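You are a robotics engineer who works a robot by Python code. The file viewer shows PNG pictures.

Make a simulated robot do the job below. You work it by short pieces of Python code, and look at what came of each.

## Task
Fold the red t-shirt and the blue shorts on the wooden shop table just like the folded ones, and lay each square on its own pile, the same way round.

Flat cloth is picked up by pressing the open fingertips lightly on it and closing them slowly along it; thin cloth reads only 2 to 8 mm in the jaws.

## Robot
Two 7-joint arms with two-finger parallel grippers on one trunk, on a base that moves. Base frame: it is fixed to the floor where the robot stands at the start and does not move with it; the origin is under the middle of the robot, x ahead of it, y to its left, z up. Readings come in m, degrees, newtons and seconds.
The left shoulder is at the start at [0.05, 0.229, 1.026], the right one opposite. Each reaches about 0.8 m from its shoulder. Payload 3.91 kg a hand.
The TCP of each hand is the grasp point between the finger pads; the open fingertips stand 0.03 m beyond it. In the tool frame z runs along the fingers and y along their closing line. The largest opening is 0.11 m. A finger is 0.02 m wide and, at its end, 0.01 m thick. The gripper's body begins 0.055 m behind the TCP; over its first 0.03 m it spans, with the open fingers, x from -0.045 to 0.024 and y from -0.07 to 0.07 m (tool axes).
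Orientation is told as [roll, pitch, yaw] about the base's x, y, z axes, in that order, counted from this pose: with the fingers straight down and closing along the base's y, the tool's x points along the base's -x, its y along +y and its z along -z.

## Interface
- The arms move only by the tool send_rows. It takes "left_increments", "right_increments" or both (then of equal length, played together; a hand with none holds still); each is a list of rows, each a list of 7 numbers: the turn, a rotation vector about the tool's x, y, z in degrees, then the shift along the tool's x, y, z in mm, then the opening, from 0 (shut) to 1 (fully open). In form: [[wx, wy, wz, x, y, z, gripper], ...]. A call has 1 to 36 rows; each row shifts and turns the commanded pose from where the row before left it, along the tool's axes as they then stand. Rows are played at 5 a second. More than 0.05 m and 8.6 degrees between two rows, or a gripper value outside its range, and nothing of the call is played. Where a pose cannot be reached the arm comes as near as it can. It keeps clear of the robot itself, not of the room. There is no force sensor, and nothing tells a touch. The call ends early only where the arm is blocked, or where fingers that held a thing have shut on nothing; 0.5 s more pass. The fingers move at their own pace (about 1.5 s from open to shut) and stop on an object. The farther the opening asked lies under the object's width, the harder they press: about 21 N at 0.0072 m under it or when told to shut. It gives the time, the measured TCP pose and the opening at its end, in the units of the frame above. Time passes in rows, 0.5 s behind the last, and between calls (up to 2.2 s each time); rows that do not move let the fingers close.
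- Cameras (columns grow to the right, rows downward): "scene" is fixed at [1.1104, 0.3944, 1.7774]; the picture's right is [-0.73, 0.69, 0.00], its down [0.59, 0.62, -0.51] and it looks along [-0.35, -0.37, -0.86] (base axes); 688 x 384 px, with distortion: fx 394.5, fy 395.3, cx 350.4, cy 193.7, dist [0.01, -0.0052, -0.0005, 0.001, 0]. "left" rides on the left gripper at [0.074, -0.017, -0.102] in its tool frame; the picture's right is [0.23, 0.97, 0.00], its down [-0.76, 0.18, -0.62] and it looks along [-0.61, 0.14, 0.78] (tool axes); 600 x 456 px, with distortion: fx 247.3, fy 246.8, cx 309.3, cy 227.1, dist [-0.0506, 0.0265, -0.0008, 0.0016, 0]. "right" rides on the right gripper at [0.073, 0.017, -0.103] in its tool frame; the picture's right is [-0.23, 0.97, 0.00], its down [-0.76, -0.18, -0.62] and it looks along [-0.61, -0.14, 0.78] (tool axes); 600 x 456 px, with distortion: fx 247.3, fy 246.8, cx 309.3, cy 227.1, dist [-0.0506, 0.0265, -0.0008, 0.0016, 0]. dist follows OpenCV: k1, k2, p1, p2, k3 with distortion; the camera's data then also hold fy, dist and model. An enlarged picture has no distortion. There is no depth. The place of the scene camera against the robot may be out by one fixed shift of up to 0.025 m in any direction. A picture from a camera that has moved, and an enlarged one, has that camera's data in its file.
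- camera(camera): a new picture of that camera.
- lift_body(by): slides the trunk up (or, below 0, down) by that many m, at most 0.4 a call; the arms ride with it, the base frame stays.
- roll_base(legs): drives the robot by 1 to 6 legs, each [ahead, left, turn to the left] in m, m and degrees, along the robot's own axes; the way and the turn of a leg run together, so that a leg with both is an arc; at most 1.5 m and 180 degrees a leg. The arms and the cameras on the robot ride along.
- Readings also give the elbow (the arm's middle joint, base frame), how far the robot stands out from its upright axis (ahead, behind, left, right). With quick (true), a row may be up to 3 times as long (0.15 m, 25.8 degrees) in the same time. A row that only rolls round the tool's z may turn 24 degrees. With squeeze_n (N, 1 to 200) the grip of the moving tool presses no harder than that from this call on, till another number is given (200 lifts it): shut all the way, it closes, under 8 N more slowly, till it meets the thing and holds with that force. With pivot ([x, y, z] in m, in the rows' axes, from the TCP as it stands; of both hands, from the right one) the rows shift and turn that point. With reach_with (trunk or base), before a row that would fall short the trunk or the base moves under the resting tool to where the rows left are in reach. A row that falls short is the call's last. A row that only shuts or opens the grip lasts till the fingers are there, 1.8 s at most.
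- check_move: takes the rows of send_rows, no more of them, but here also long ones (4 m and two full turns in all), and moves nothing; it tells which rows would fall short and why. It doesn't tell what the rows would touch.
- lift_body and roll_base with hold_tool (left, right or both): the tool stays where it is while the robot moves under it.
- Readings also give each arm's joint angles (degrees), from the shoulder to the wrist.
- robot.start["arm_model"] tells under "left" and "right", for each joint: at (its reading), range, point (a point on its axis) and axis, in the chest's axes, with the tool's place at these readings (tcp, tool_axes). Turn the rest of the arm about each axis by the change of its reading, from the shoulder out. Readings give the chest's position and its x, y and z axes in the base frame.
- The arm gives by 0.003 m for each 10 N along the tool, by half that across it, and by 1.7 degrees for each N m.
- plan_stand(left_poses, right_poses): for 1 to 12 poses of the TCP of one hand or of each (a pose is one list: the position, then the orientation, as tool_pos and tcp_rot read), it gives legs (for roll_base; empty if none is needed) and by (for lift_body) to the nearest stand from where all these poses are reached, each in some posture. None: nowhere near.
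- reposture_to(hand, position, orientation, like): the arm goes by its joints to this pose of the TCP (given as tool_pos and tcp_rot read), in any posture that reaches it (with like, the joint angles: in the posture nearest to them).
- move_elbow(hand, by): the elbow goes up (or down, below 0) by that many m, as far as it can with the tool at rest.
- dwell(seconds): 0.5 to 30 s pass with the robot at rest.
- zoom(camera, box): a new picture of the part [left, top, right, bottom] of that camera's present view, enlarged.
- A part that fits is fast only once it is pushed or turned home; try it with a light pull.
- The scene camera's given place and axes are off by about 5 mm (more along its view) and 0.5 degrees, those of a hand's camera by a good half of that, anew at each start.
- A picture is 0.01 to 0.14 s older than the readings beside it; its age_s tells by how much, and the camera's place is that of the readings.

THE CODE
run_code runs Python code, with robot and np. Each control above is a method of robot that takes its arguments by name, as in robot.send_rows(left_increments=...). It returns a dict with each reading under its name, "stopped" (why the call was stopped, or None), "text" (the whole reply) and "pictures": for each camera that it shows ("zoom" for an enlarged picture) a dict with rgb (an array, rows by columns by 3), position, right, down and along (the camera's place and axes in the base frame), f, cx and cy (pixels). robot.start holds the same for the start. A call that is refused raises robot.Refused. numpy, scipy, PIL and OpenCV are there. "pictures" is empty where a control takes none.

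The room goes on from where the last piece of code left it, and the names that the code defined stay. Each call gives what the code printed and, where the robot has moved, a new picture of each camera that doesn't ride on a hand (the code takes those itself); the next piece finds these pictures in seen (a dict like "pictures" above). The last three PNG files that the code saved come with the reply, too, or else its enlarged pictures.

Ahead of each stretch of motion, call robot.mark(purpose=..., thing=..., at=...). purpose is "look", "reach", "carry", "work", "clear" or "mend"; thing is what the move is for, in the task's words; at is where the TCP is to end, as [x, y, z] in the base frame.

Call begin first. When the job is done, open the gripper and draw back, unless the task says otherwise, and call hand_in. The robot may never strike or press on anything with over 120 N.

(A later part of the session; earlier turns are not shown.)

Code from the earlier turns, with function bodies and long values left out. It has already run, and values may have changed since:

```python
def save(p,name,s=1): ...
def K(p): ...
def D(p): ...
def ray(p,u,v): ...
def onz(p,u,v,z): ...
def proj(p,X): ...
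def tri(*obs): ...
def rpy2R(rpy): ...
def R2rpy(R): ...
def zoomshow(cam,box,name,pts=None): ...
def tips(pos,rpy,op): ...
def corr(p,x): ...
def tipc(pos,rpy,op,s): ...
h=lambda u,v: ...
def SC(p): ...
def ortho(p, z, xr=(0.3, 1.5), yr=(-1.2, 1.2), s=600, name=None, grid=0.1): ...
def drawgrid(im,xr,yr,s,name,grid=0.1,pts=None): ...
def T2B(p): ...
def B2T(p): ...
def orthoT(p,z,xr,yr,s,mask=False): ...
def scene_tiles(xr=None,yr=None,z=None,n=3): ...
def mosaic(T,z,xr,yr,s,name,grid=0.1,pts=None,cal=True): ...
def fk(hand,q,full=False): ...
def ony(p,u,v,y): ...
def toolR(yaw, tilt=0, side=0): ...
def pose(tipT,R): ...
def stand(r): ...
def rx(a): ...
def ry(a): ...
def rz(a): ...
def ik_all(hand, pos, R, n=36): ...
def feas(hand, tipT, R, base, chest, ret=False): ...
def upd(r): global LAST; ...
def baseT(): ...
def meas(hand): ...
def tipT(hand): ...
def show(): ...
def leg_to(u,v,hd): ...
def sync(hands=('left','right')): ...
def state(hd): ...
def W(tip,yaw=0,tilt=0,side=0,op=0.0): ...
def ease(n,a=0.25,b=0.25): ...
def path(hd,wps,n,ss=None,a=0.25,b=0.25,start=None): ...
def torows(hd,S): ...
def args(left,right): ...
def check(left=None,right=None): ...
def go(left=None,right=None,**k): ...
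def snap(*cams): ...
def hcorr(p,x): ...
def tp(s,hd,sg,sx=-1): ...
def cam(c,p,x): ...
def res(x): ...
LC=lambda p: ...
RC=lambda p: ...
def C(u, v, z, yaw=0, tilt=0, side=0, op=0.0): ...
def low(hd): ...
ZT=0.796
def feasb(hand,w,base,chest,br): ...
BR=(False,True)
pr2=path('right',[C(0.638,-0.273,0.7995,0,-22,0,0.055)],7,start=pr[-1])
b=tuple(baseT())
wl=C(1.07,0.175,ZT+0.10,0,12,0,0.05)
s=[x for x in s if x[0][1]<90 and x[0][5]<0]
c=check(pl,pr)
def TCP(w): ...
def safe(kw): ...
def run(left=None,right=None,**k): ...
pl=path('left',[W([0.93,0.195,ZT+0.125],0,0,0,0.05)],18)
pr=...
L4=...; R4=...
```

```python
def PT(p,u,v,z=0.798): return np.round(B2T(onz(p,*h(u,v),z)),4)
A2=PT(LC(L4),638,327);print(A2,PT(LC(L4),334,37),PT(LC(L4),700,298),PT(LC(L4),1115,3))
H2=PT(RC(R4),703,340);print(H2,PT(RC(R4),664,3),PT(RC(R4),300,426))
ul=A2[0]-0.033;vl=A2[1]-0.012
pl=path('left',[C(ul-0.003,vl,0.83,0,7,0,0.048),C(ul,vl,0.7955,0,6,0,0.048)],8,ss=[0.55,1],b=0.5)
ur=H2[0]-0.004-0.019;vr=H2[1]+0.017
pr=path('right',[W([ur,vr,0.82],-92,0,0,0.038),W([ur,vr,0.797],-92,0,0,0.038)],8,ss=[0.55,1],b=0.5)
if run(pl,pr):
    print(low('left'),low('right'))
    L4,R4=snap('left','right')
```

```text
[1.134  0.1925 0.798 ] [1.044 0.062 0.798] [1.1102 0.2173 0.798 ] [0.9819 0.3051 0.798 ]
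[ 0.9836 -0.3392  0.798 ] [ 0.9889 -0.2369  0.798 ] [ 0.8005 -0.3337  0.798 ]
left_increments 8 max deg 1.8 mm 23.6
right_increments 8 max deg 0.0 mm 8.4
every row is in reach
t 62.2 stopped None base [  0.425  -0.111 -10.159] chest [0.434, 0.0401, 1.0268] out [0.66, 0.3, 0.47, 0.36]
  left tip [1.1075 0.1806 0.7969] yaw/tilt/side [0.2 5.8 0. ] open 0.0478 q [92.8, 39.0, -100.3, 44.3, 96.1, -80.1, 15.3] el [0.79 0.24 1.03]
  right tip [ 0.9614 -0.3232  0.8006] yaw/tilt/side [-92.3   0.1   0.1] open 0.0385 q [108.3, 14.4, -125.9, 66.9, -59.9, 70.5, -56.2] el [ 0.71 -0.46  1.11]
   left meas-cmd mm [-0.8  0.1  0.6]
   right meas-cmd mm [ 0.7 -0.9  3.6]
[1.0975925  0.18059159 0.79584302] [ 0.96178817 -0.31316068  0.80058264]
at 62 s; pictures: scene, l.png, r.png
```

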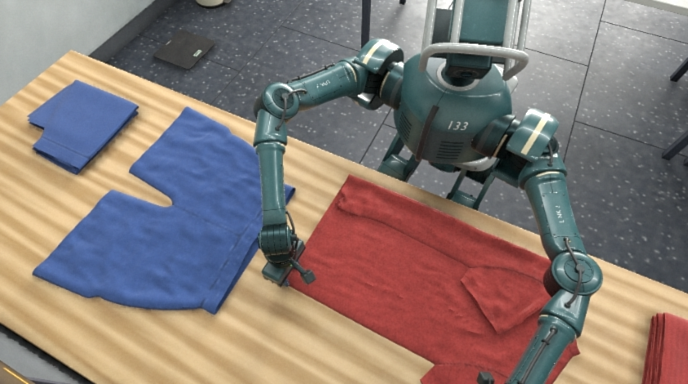

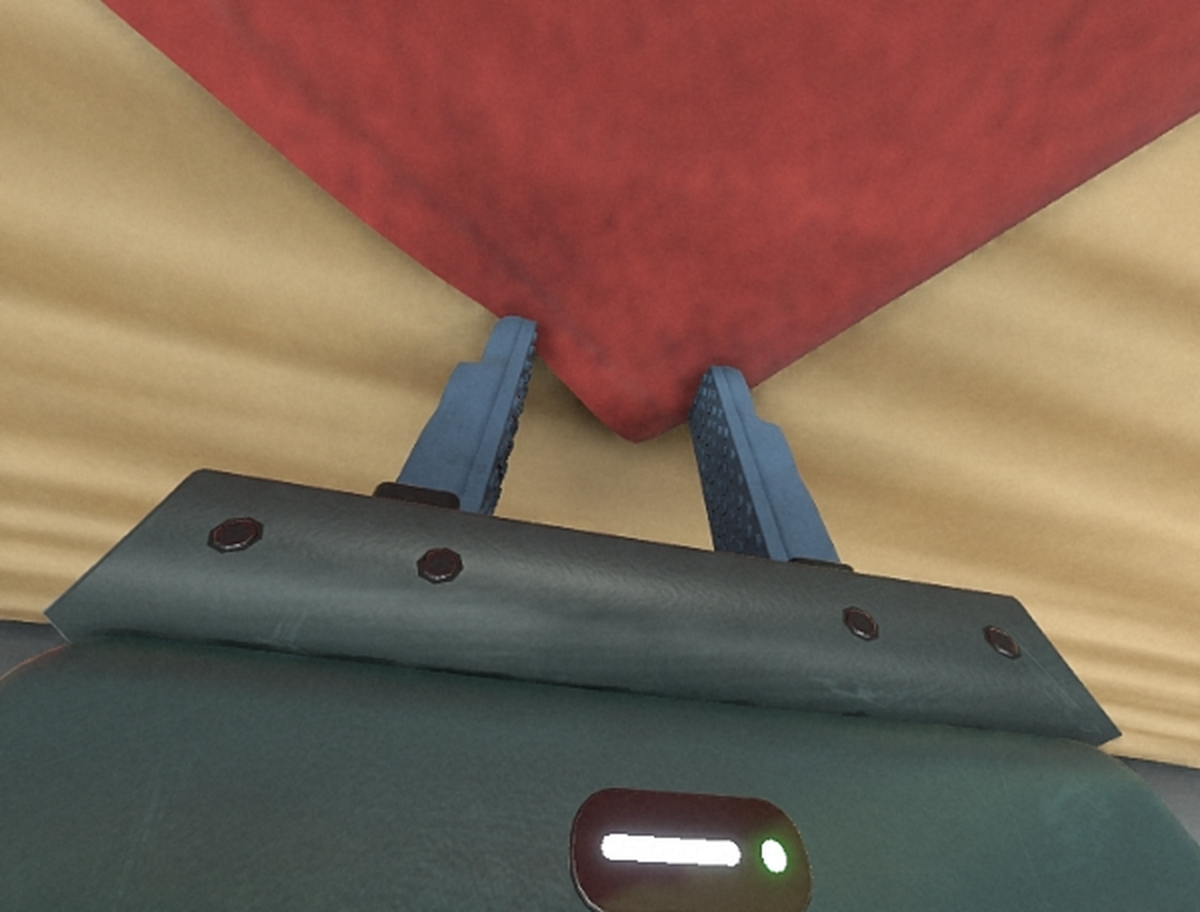

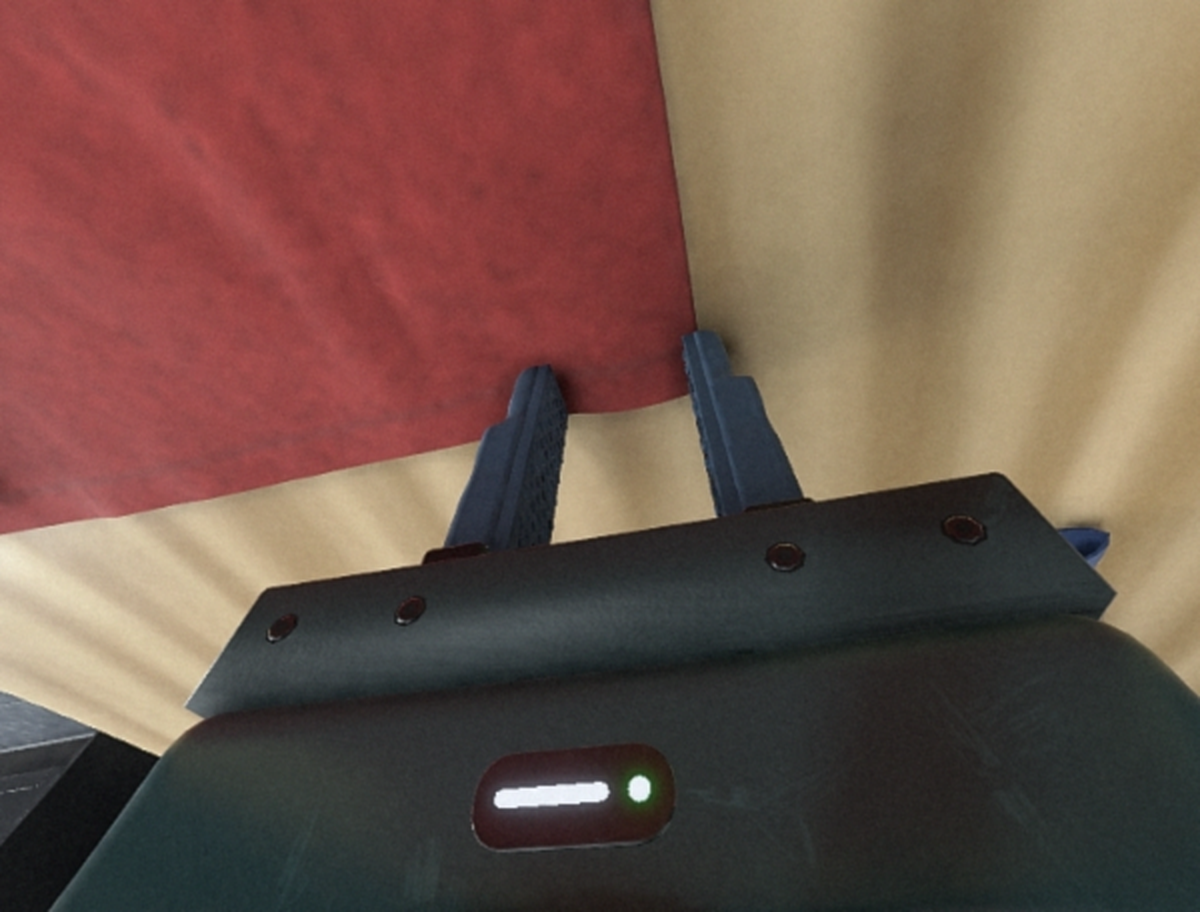

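```python
robot.mark(purpose='work',thing='red t-shirt',at=TCP(C(ul,vl,ZT,0,6)))
pl=path('left',[C(ul-0.001,vl,0.7918,0,6,0,0.048)],2,a=0,b=0);pr=path('right',[W([ur,vr,0.7975],-92,0,0,0.038)],2,a=0,b=0)
pl=np.r_[pl,path('left',[C(ul-0.005,vl,0.7918,0,6,0,0.0)],9,a=0,b=0,start=pl[-1])]
pr=np.r_[pr,path('right',[W([ur-0.014,vr,0.7975],-92,0,0,0.0)],9,a=0,b=0,start=pr[-1])]
pl=np.r_[pl,pl[-1:]];pr=np.r_[pr,pr[-1:]]
if run(pl,pr):
    print(low('left'),low('right'))
    L4,R4=snap('left','right')
```

```text
left_increments 12 max deg 0.0 mm 1.9
right_increments 12 max deg 0.0 mm 1.6
every row is in reach
t 64.8 stopped None base [  0.425  -0.111 -10.159] chest [0.4337, 0.0398, 1.0263] out [0.66, 0.3, 0.48, 0.38]
  left tip [1.1045 0.1798 0.7962] yaw/tilt/side [ 0.1  6.1 -0.2] open 0.0052 q [93.7, 40.1, -102.1, 46.5, 97.3, -79.0, 16.1] el [0.79 0.24 1.04]
  right tip [ 0.9469 -0.3232  0.8011] yaw/tilt/side [-92.1  -0.    0.5] open 0.0039 q [110.0, 16.6, -126.3, 72.6, -61.0, 68.7, -53.6] el [ 0.7  -0.47  1.12]
   left meas-cmd mm [ 1.  -0.6  3.6]
   right meas-cmd mm [-0.  -1.   3.6]
[1.09459944 0.17974011 0.7951074 ] [ 0.94649941 -0.33322705  0.80110114]
at 65 s; pictures: scene, l.png, r.png
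```

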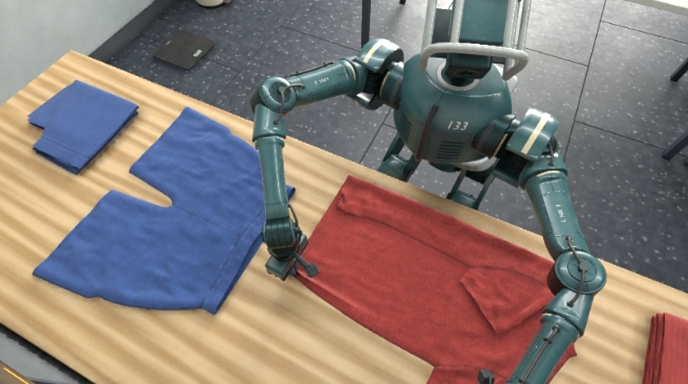

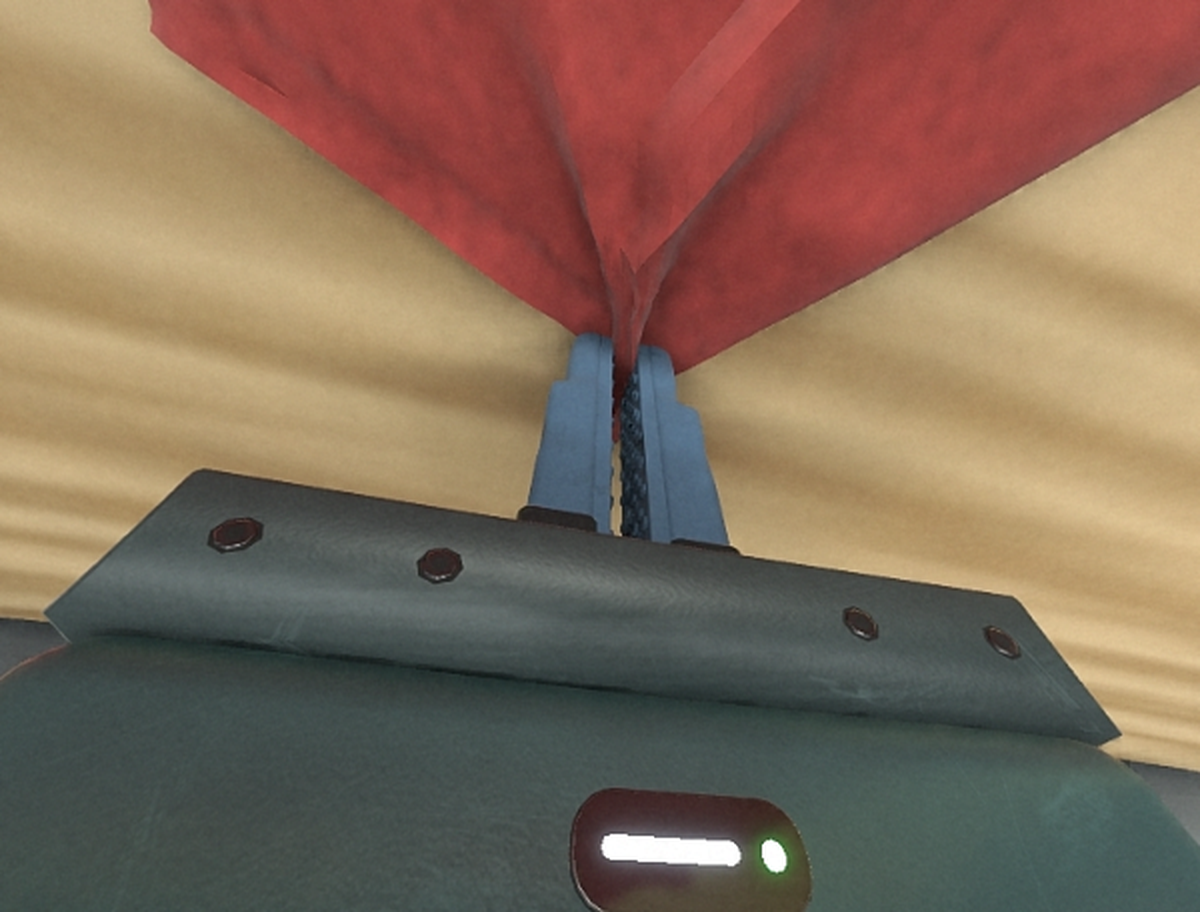

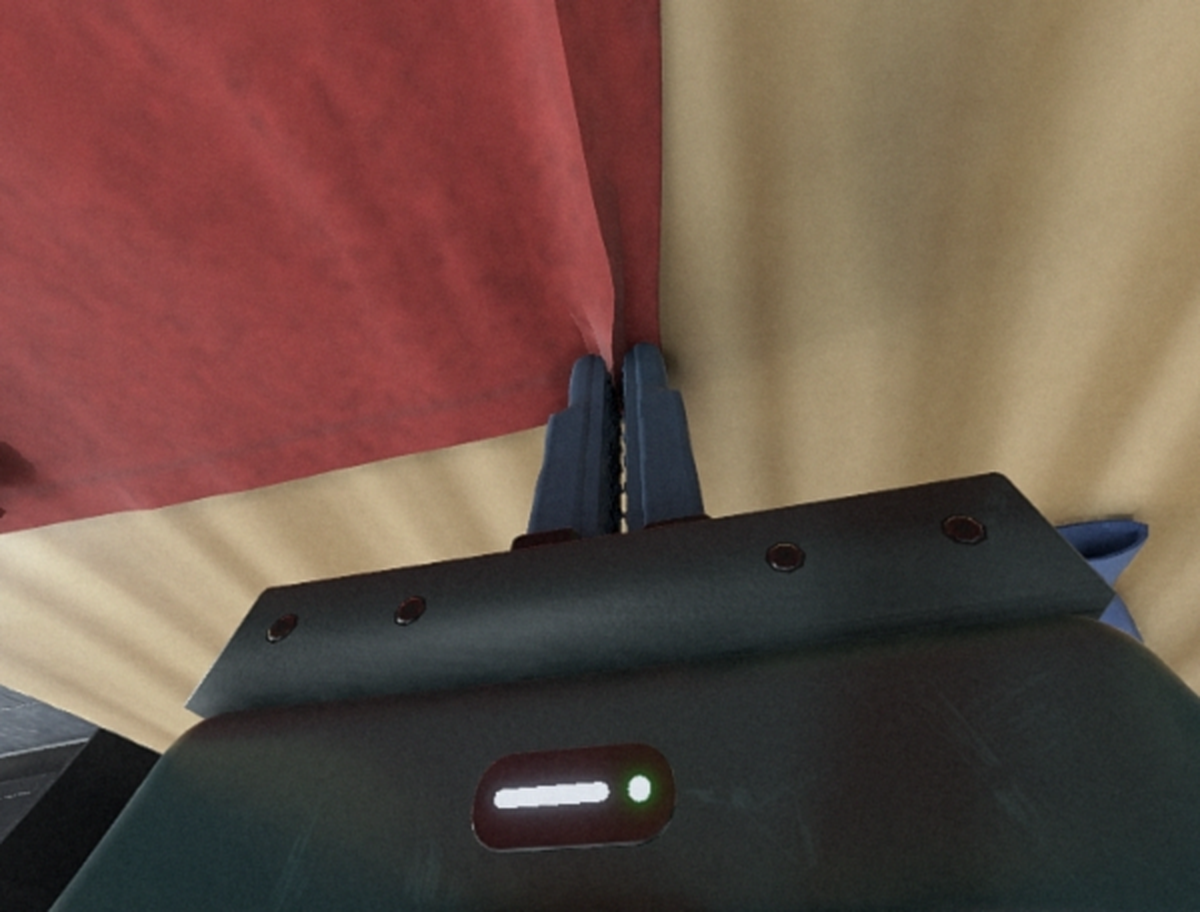

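```python
robot.mark(purpose='work',thing='red t-shirt',at=TCP(C(0.78,0.19,ZT+0.03,0,55)))
pl=path('left',[W([1.075,0.178,ZT+0.075],0,12),W([1.0,0.18,ZT+0.15],0,22),W([0.90,0.184,ZT+0.178],0,34)],12)
pr=path('right',[W([0.938,-0.321,ZT+0.028],-92,0,6),W([0.915,-0.32,ZT+0.048],-92,0,15),W([0.888,-0.319,ZT+0.057],-92,0,25)],12)
b2=(0.285,-0.16,-15)
BL2=(False,False)
print(feasb('left',pl[-1],b2,1.026,BL2),feasb('right',pr[-1],b2,1.026,BR),feasb('left',C(0.78,0.19,ZT+0.03,0,55),b2,1.026,BL2),feasb('right',W([0.845,-0.319,ZT+.015],-92,0,45),b2,1.026,BR),feasb('left',C(0.68,0.2,ZT+0.01,0,20),b2,1.026,BL2))
if run(pl,pr):
    L4,R4=snap('left','right')
```

```text
33 32 7 31 8
left_increments 12 max deg 3.5 mm 35.6
right_increments 12 max deg 3.0 mm 11.0
every row is in reach
t 67.6 stopped None base [  0.425  -0.111 -10.159] chest [0.4343, 0.0401, 1.0279] out [0.51, 0.3, 0.6, 0.45]
  left tip [0.9002 0.1837 0.9738] yaw/tilt/side [ 0.3 34.   0. ] open 0.0052 q [120.6, 85.9, -93.5, 127.5, 81.6, -88.8, 50.6] el [0.6  0.4  1.05]
  right tip [ 0.8875 -0.3201  0.8535] yaw/tilt/side [-92.    0.1  25. ] open 0.0036 q [125.4, 32.2, -127.6, 114.0, -94.0, 54.1, -17.6] el [ 0.63 -0.54  1.18]
   left meas-cmd mm [ 0.2 -0.4 -0.2]
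   right meas-cmd mm [-0.5 -1.   0.5]
at 68 s; pictures: scene, l.png, r.png
```

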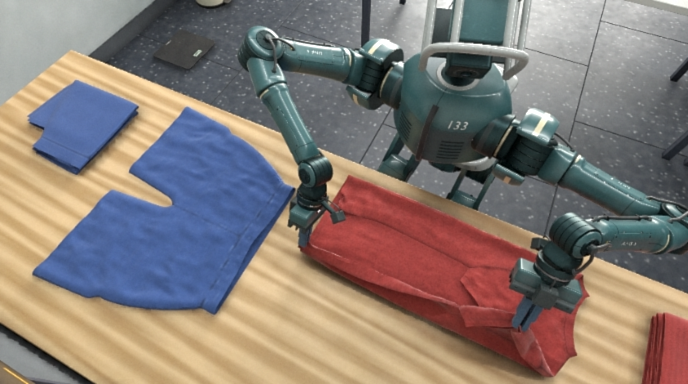

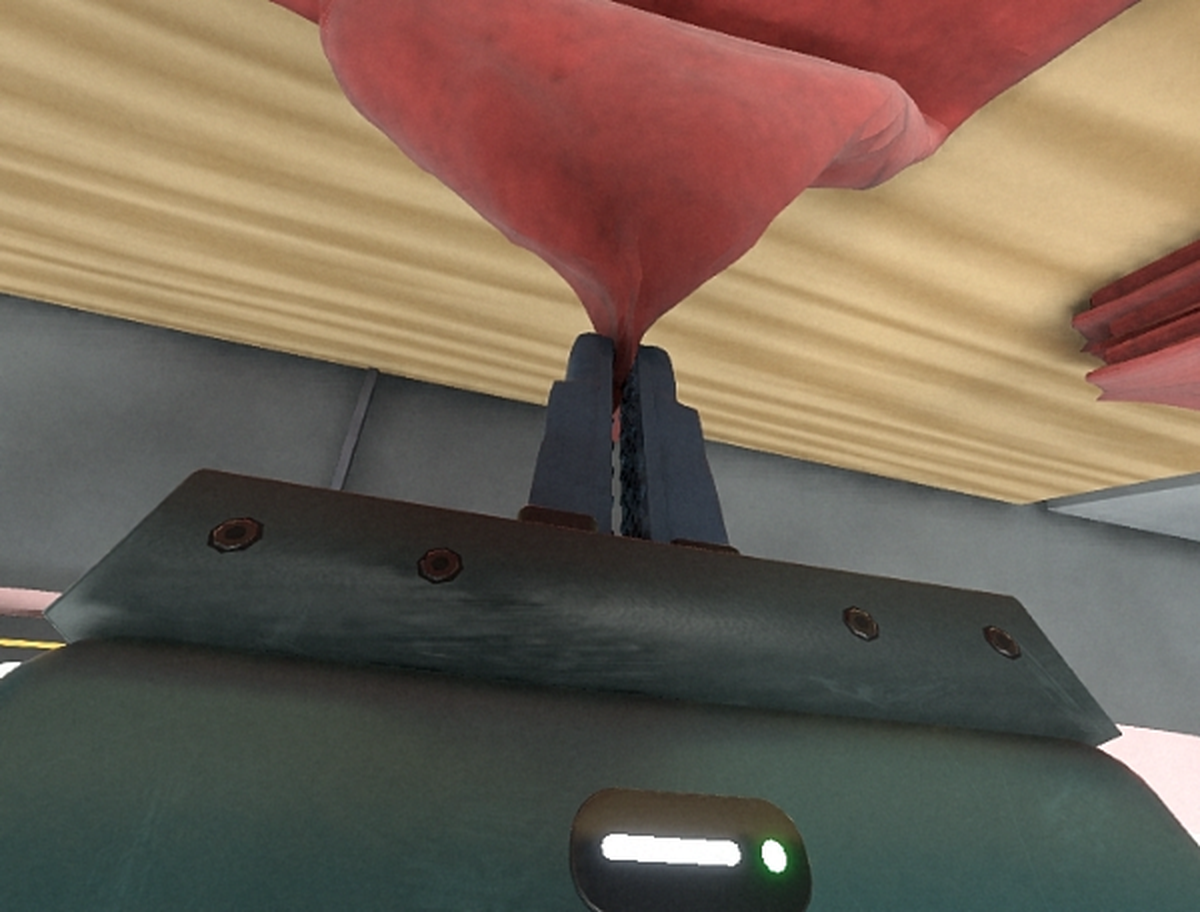

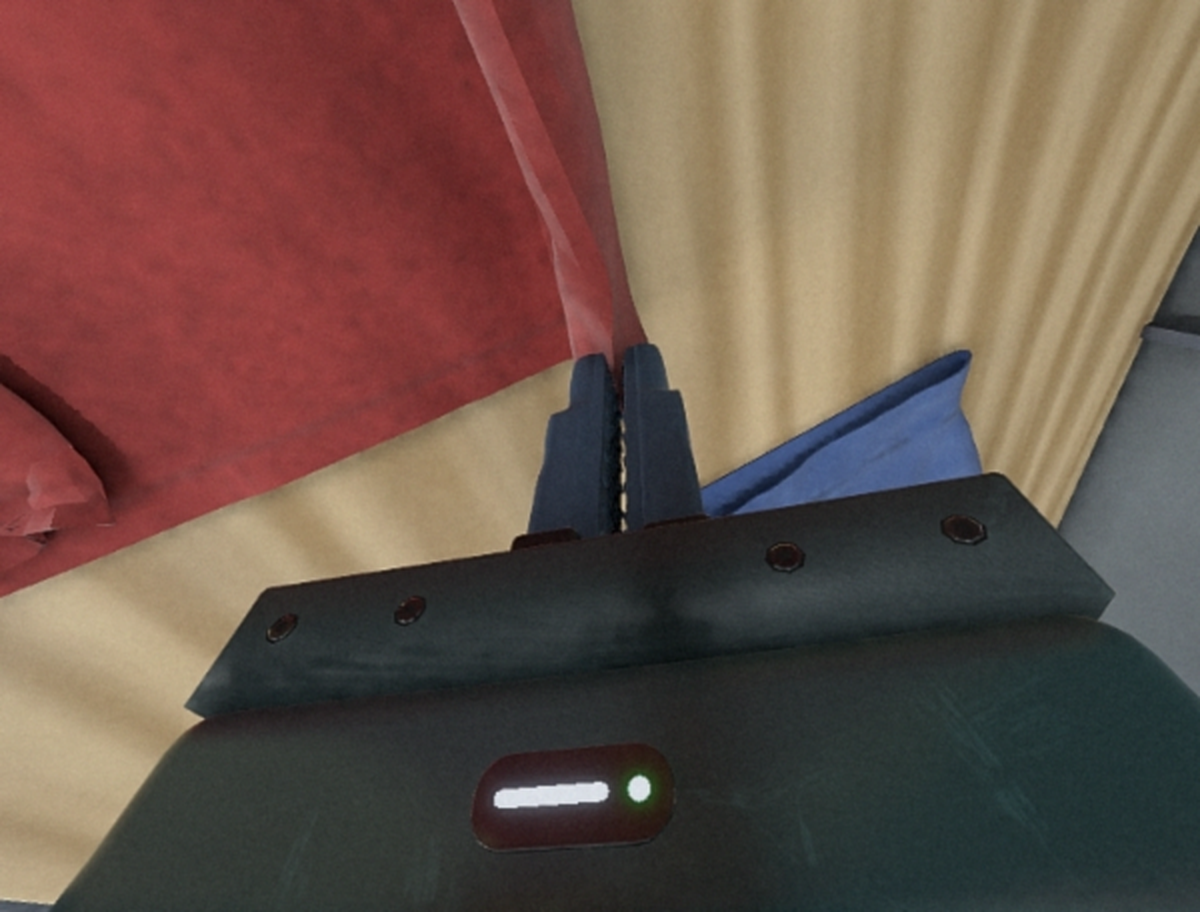

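```python
lg=leg_to(0.272,-0.16,-15);print(lg)
r=upd(robot.roll_base(legs=[lg],hold_tool='both'));show();sync()
pl=path('left',[W([0.825,0.187,ZT+0.145],0,45),W([0.775,0.189,ZT+0.09],0,55),W([0.765,0.19,ZT+0.05],0,60)],10)
pr=path('right',[W([0.868,-0.319,ZT+0.048],-92,0,33),W([0.853,-0.319,ZT+0.034],-92,0,40),W([0.845,-0.319,ZT+0.022],-92,0,45)],10)
if run(pl,pr):
    T1=scene_tiles();mosaic(T1,0.803,(0.5,1.1),(-0.45,0.65),1200,'o2.png',0.05);
    L4,R4=snap('left','right')
```

```text
[-0.1391, -0.081, -4.84]
t 72.1 stopped None base [  0.269  -0.157 -14.859] chest [0.3088, -0.0571, 1.0269] out [0.66, 0.3, 0.58, 0.3]
  left tip [0.9008 0.1854 0.9737] yaw/tilt/side [-0.1 33.7  0.3] open 0.0052 q [118.7, 77.8, -100.1, 94.4, 79.9, -78.6, 30.9] el [0.53 0.32 1.06]
  right tip [ 0.8891 -0.3178  0.8529] yaw/tilt/side [-92.3  -0.1  25.1] open 0.0036 q [107.8, 3.8, -117.6, 62.5, -79.4, 57.6, -44.6] el [ 0.55 -0.47  1.11]
left_increments 10 max deg 4.1 mm 32.5
right_increments 10 max deg 2.8 mm 9.7
every row is in reach
t 74.7 stopped None base [  0.269  -0.157 -14.859] chest [0.3087, -0.0573, 1.0272] out [0.61, 0.3, 0.57, 0.34]
  left tip [0.7648 0.1892 0.8456] yaw/tilt/side [-0.5 59.9  0.3] open 0.0052 q [113.9, 122.1, -123.3, 138.5, 28.7, -45.3, 52.7] el [0.32 0.34 0.96]
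  right tip [ 0.8446 -0.3193  0.8179] yaw/tilt/side [-92.1  -0.   44.7] open 0.0036 q [111.0, 12.2, -126.5, 95.2, -124.7, 46.1, 3.6] el [ 0.53 -0.52  1.13]
   left meas-cmd mm [-0.1 -0.7 -0.4]
   right meas-cmd mm [-0.3 -0.2 -0. ]
at 75 s; pictures: scene, o2.png, l.png, r.png
```

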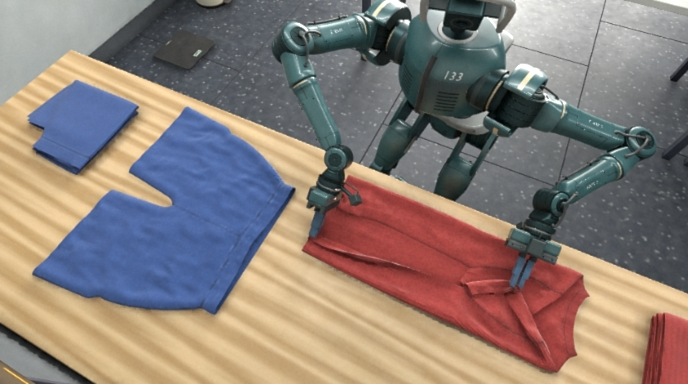

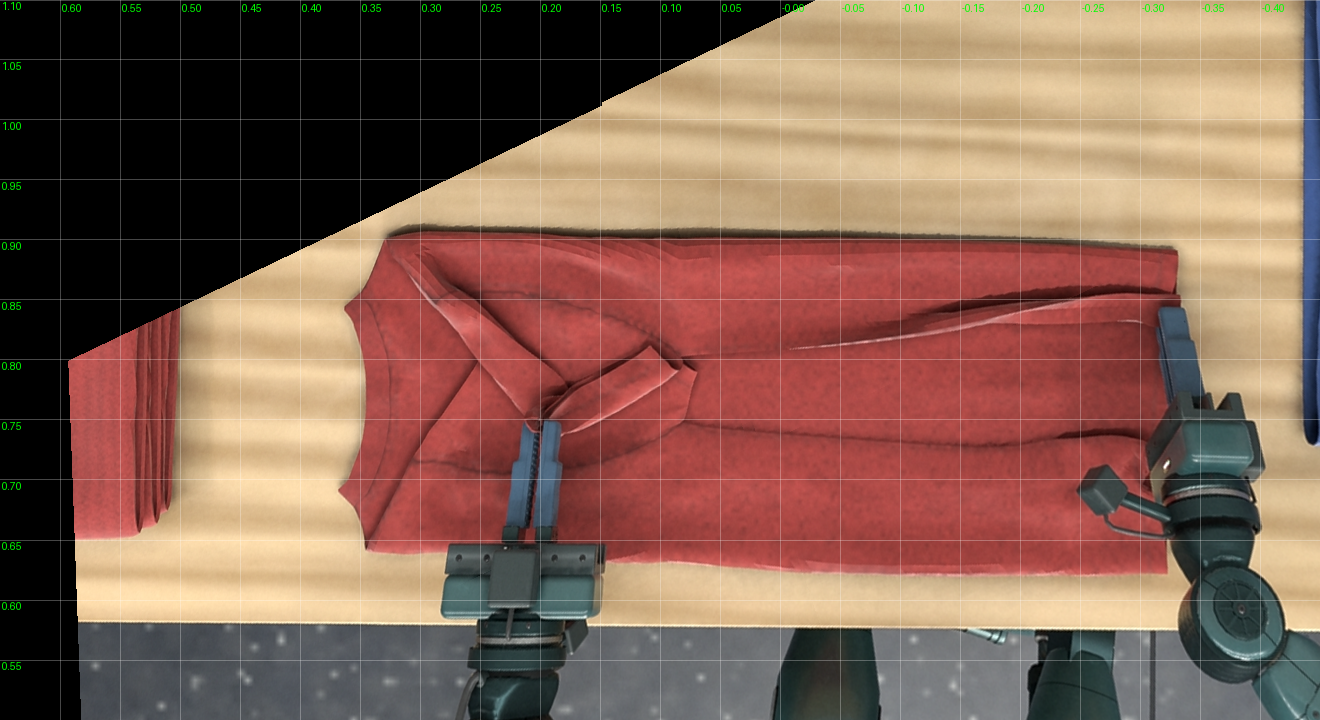

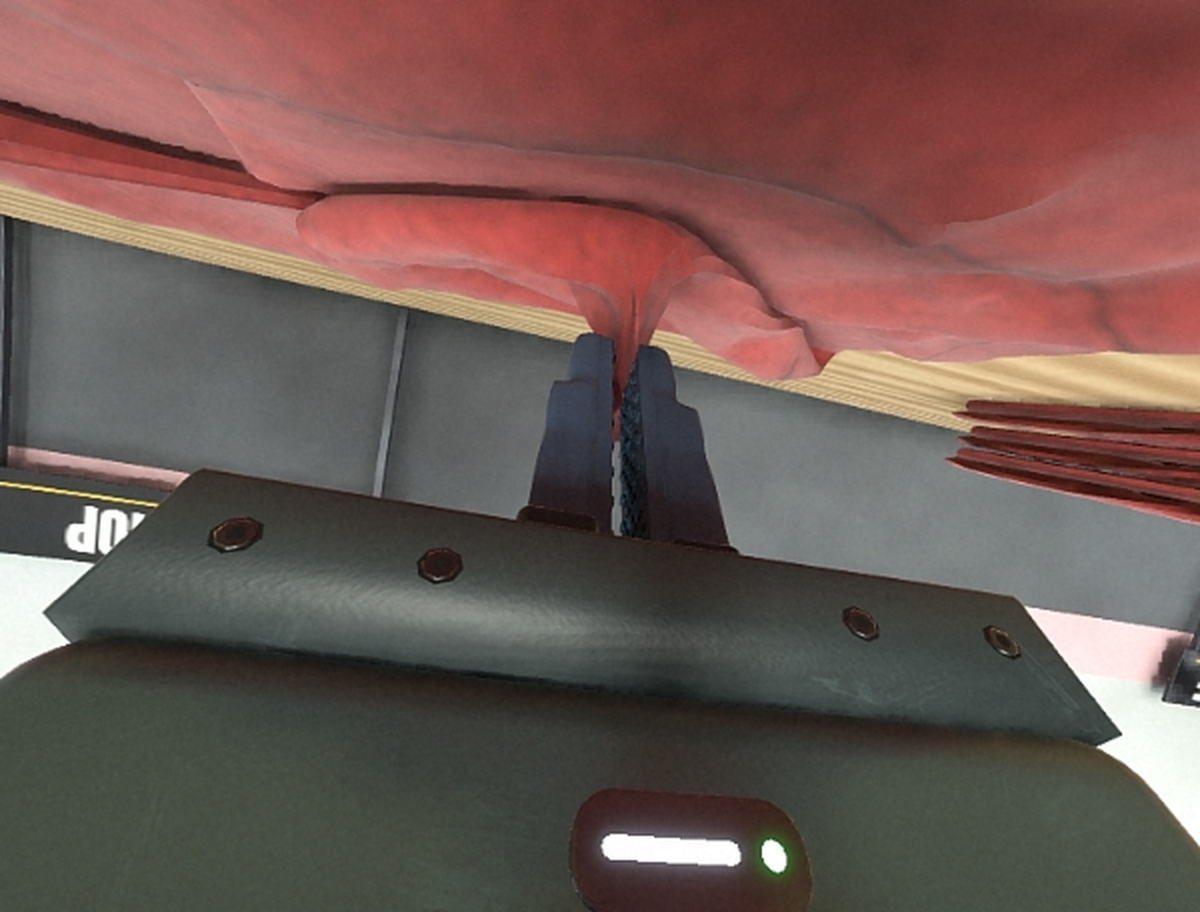

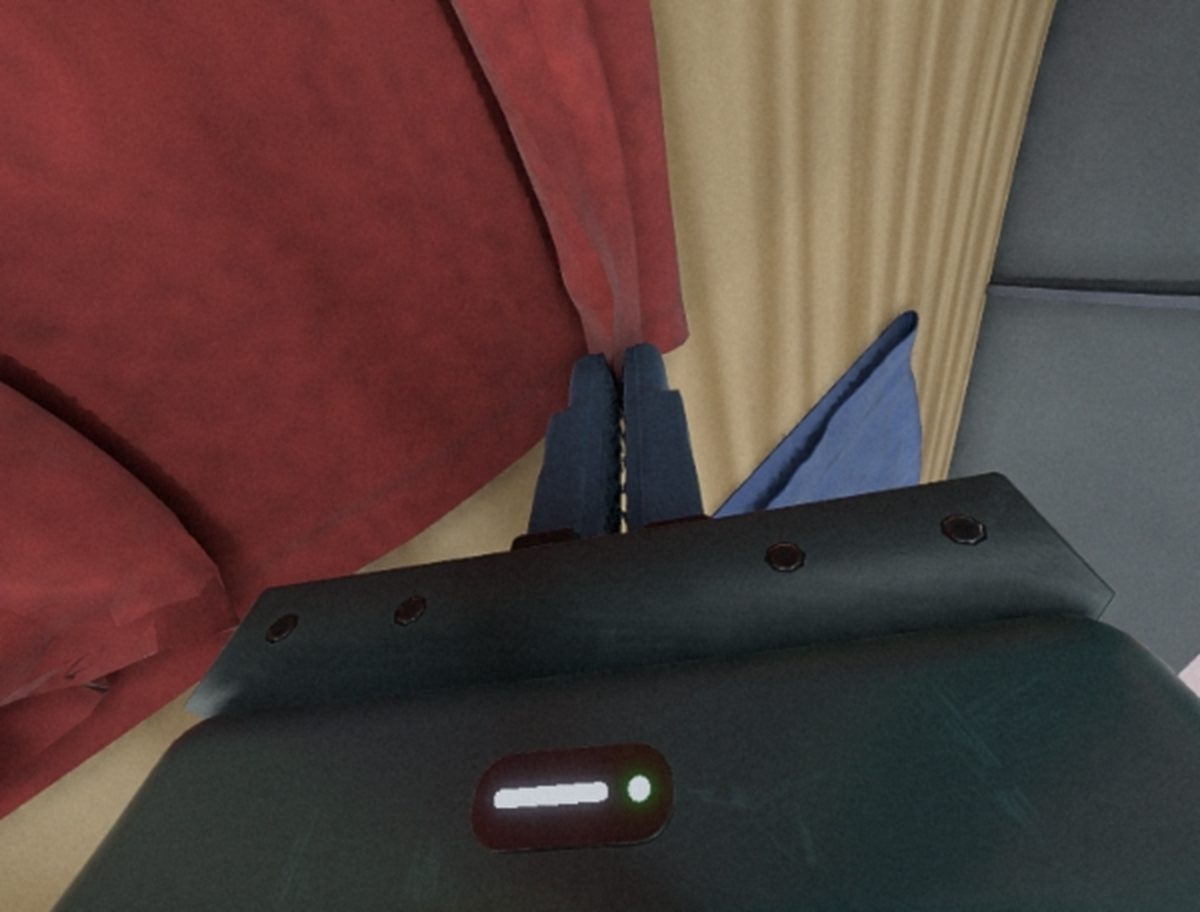

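```python
pl=path('left',[W([0.782,0.19,ZT+0.036],0,54)],3);pr=path('right',[W([0.849,-0.319,ZT+0.018],-92,0,45)],3)
pl=np.r_[pl,path('left',[W([0.779,0.19,ZT+0.036],0,54,0,0.05)],4,a=0,b=0,start=pl[-1])]
pr=np.r_[pr,path('right',[W([0.846,-0.319,ZT+0.024],-92,0,45,0.022)],4,a=0,b=0,start=pr[-1])]
pl=np.r_[pl,path('left',[W([0.785,0.19,ZT+0.075],0,40,0,0.05)],4,start=pl[-1])]
pr=np.r_[pr,path('right',[W([0.825,-0.319,ZT+0.055],-92,0,38,0.022)],4,start=pr[-1])]
if run(pl,pr):
    T1=scene_tiles();mosaic(T1,0.803,(0.5,1.1),(-0.45,0.65),1200,'o2.png',0.05);
    L4,R4=snap('left','right')
```

```text
left_increments 11 max deg 4.3 mm 14.0
right_increments 11 max deg 2.1 mm 11.7
every row is in reach
t 77.2 stopped None base [  0.269  -0.157 -14.859] chest [0.3085, -0.0576, 1.0262] out [0.59, 0.3, 0.59, 0.35]
  left tip [0.7853 0.1895 0.8713] yaw/tilt/side [ 0.1 40.  -0.2] open 0.0504 q [113.0, 105.7, -106.0, 128.1, 63.7, -67.1, 41.4] el [0.4  0.36 0.99]
  right tip [ 0.8242 -0.3187  0.8514] yaw/tilt/side [-92.1  -0.1  38.1] open 0.0218 q [117.3, 13.4, -124.7, 96.4, -107.0, 47.3, -8.4] el [ 0.51 -0.52  1.16]
   left meas-cmd mm [ 0.3 -0.5  0.3]
   right meas-cmd mm [-0.8  0.3  0.4]
at 77 s; pictures: scene, o2.png, l.png, r.png
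```

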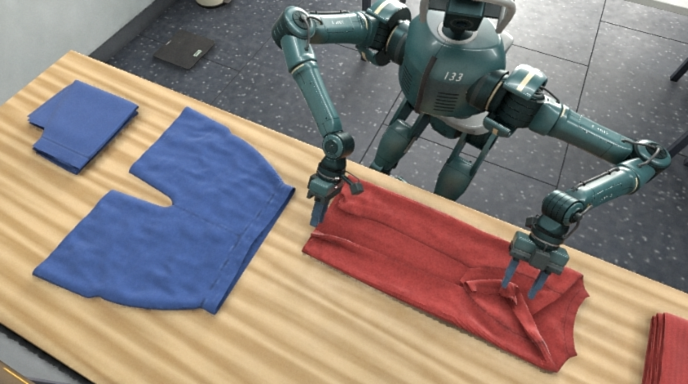

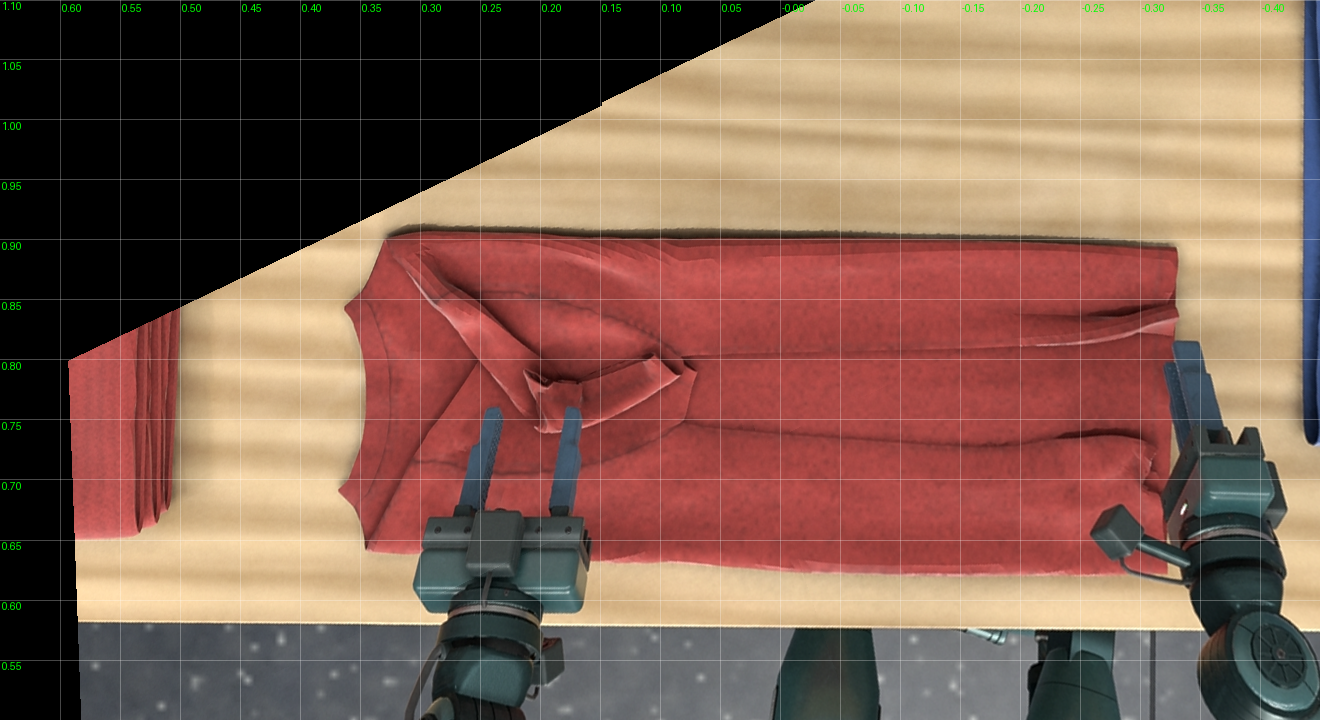

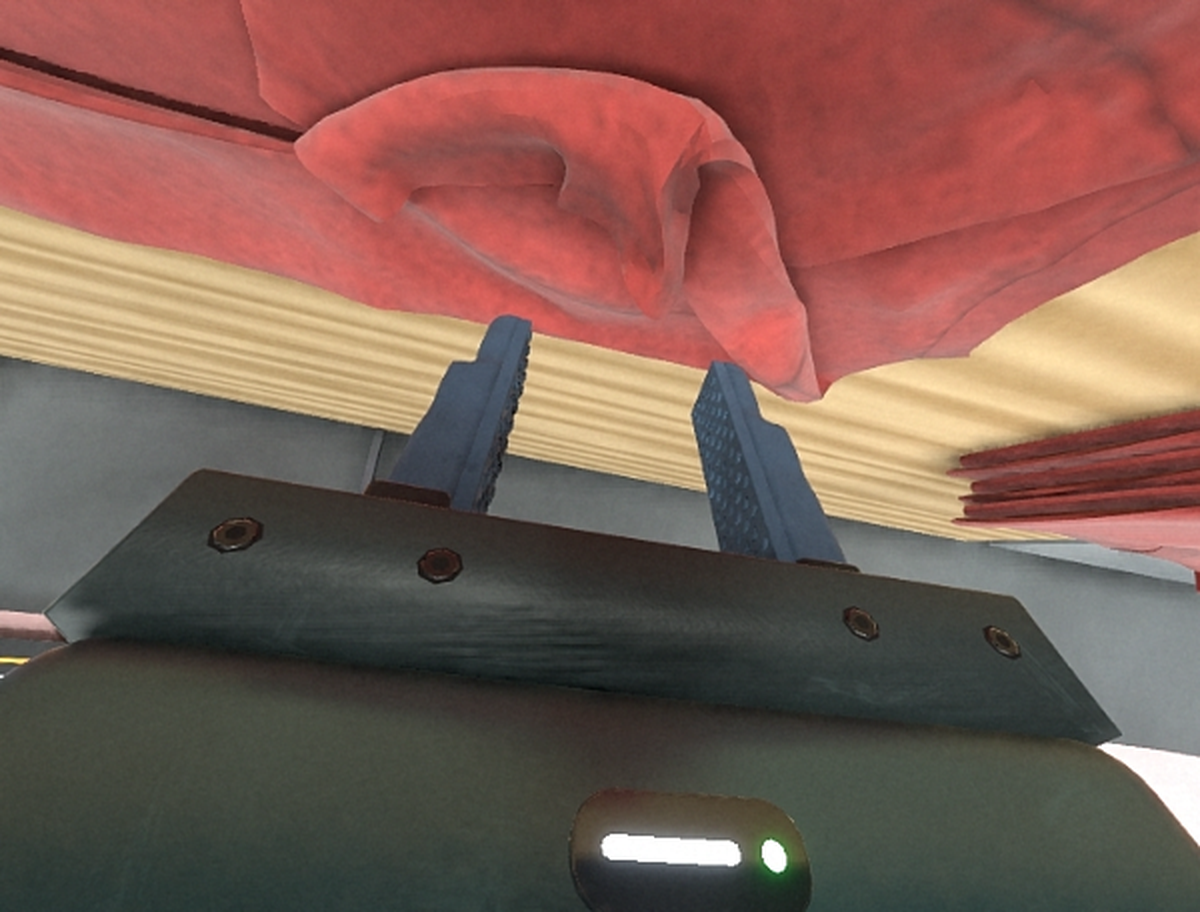

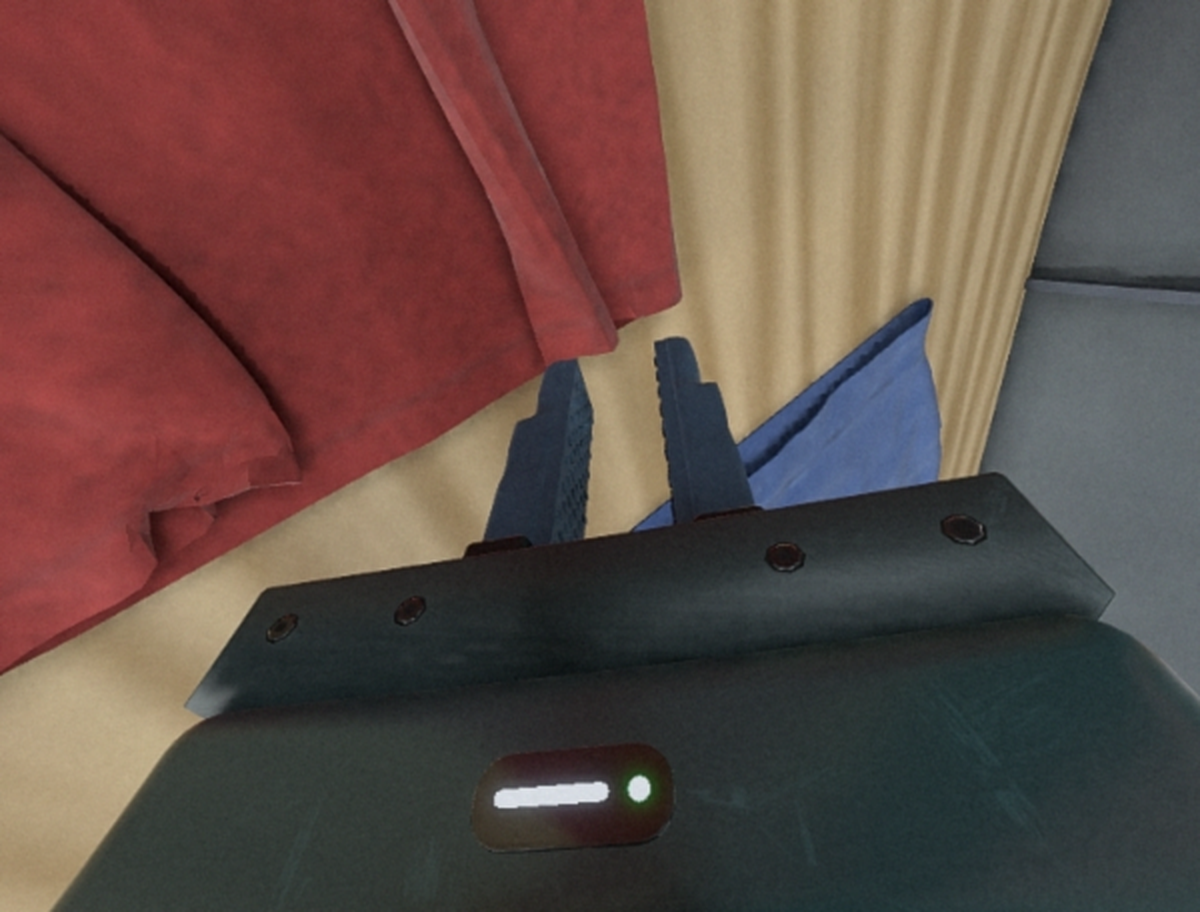

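```python
pl=path('left',[C(0.835,0.19,ZT+0.06,0,38,0,0.025),C(0.858,0.19,ZT+0.03,0,40,0,0.016),C(0.835,0.19,0.8105,0,40,0,0.016),C(0.77,0.19,0.809,0,34,0,0.025),C(0.715,0.19,0.810,0,24,0,0.035),C(0.685,0.185,0.826,0,16,0,0.04),C(0.70,0.16,0.87,0,12,0,0.04)],22,ss=[0.14,0.27,0.38,0.58,0.76,0.87,1],a=0.1,b=0.1)
pr=path('right',[W([0.855,-0.312,ZT+0.062],-92,0,34,0.012),W([0.888,-0.305,ZT+0.045],-92,0,32,0.0),W([0.876,-0.305,0.821],-92,0,32,0.0),W([0.84,-0.305,0.817],-92,0,32,0.0),W([0.808,-0.305,0.817],-92,0,30,0.0),W([0.785,-0.305,0.832],-90,0,26,0.0),W([0.75,-0.305,0.87],-80,0,18,0.02)],22,ss=[0.14,0.27,0.40,0.56,0.72,0.85,1],a=0.1,b=0.1)
if run(pl,pr):
    T1=scene_tiles();mosaic(T1,0.803,(0.5,1.1),(-0.45,0.65),1200,'o2.png',0.05);
    L4,R4=snap('left','right')
```

```text
left_increments 22 max deg 3.9 mm 20.9
right_increments 22 max deg 4.4 mm 17.8
every row is in reach
t 82.2 stopped None base [  0.269  -0.157 -14.859] chest [0.3085, -0.0576, 1.0268] out [0.54, 0.3, 0.6, 0.37]
  left tip [0.7102 0.1589 0.8727] yaw/tilt/side [-0.2 12.2 -0. ] open 0.04 q [110.6, 96.3, -96.3, 125.8, 87.9, -94.0, 43.6] el [0.44 0.35 1.02]
  right tip [ 0.7499 -0.3044  0.8703] yaw/tilt/side [-80.   -0.2  18.1] open 0.02 q [118.5, 18.2, -115.8, 97.3, -78.2, 59.7, -40.1] el [ 0.5  -0.54  1.16]
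   left meas-cmd mm [ 0.4 -1.   0.6]
   right meas-cmd mm [-0.1  0.5  0.3]
at 82 s; pictures: scene, o2.png, l.png, r.png
```

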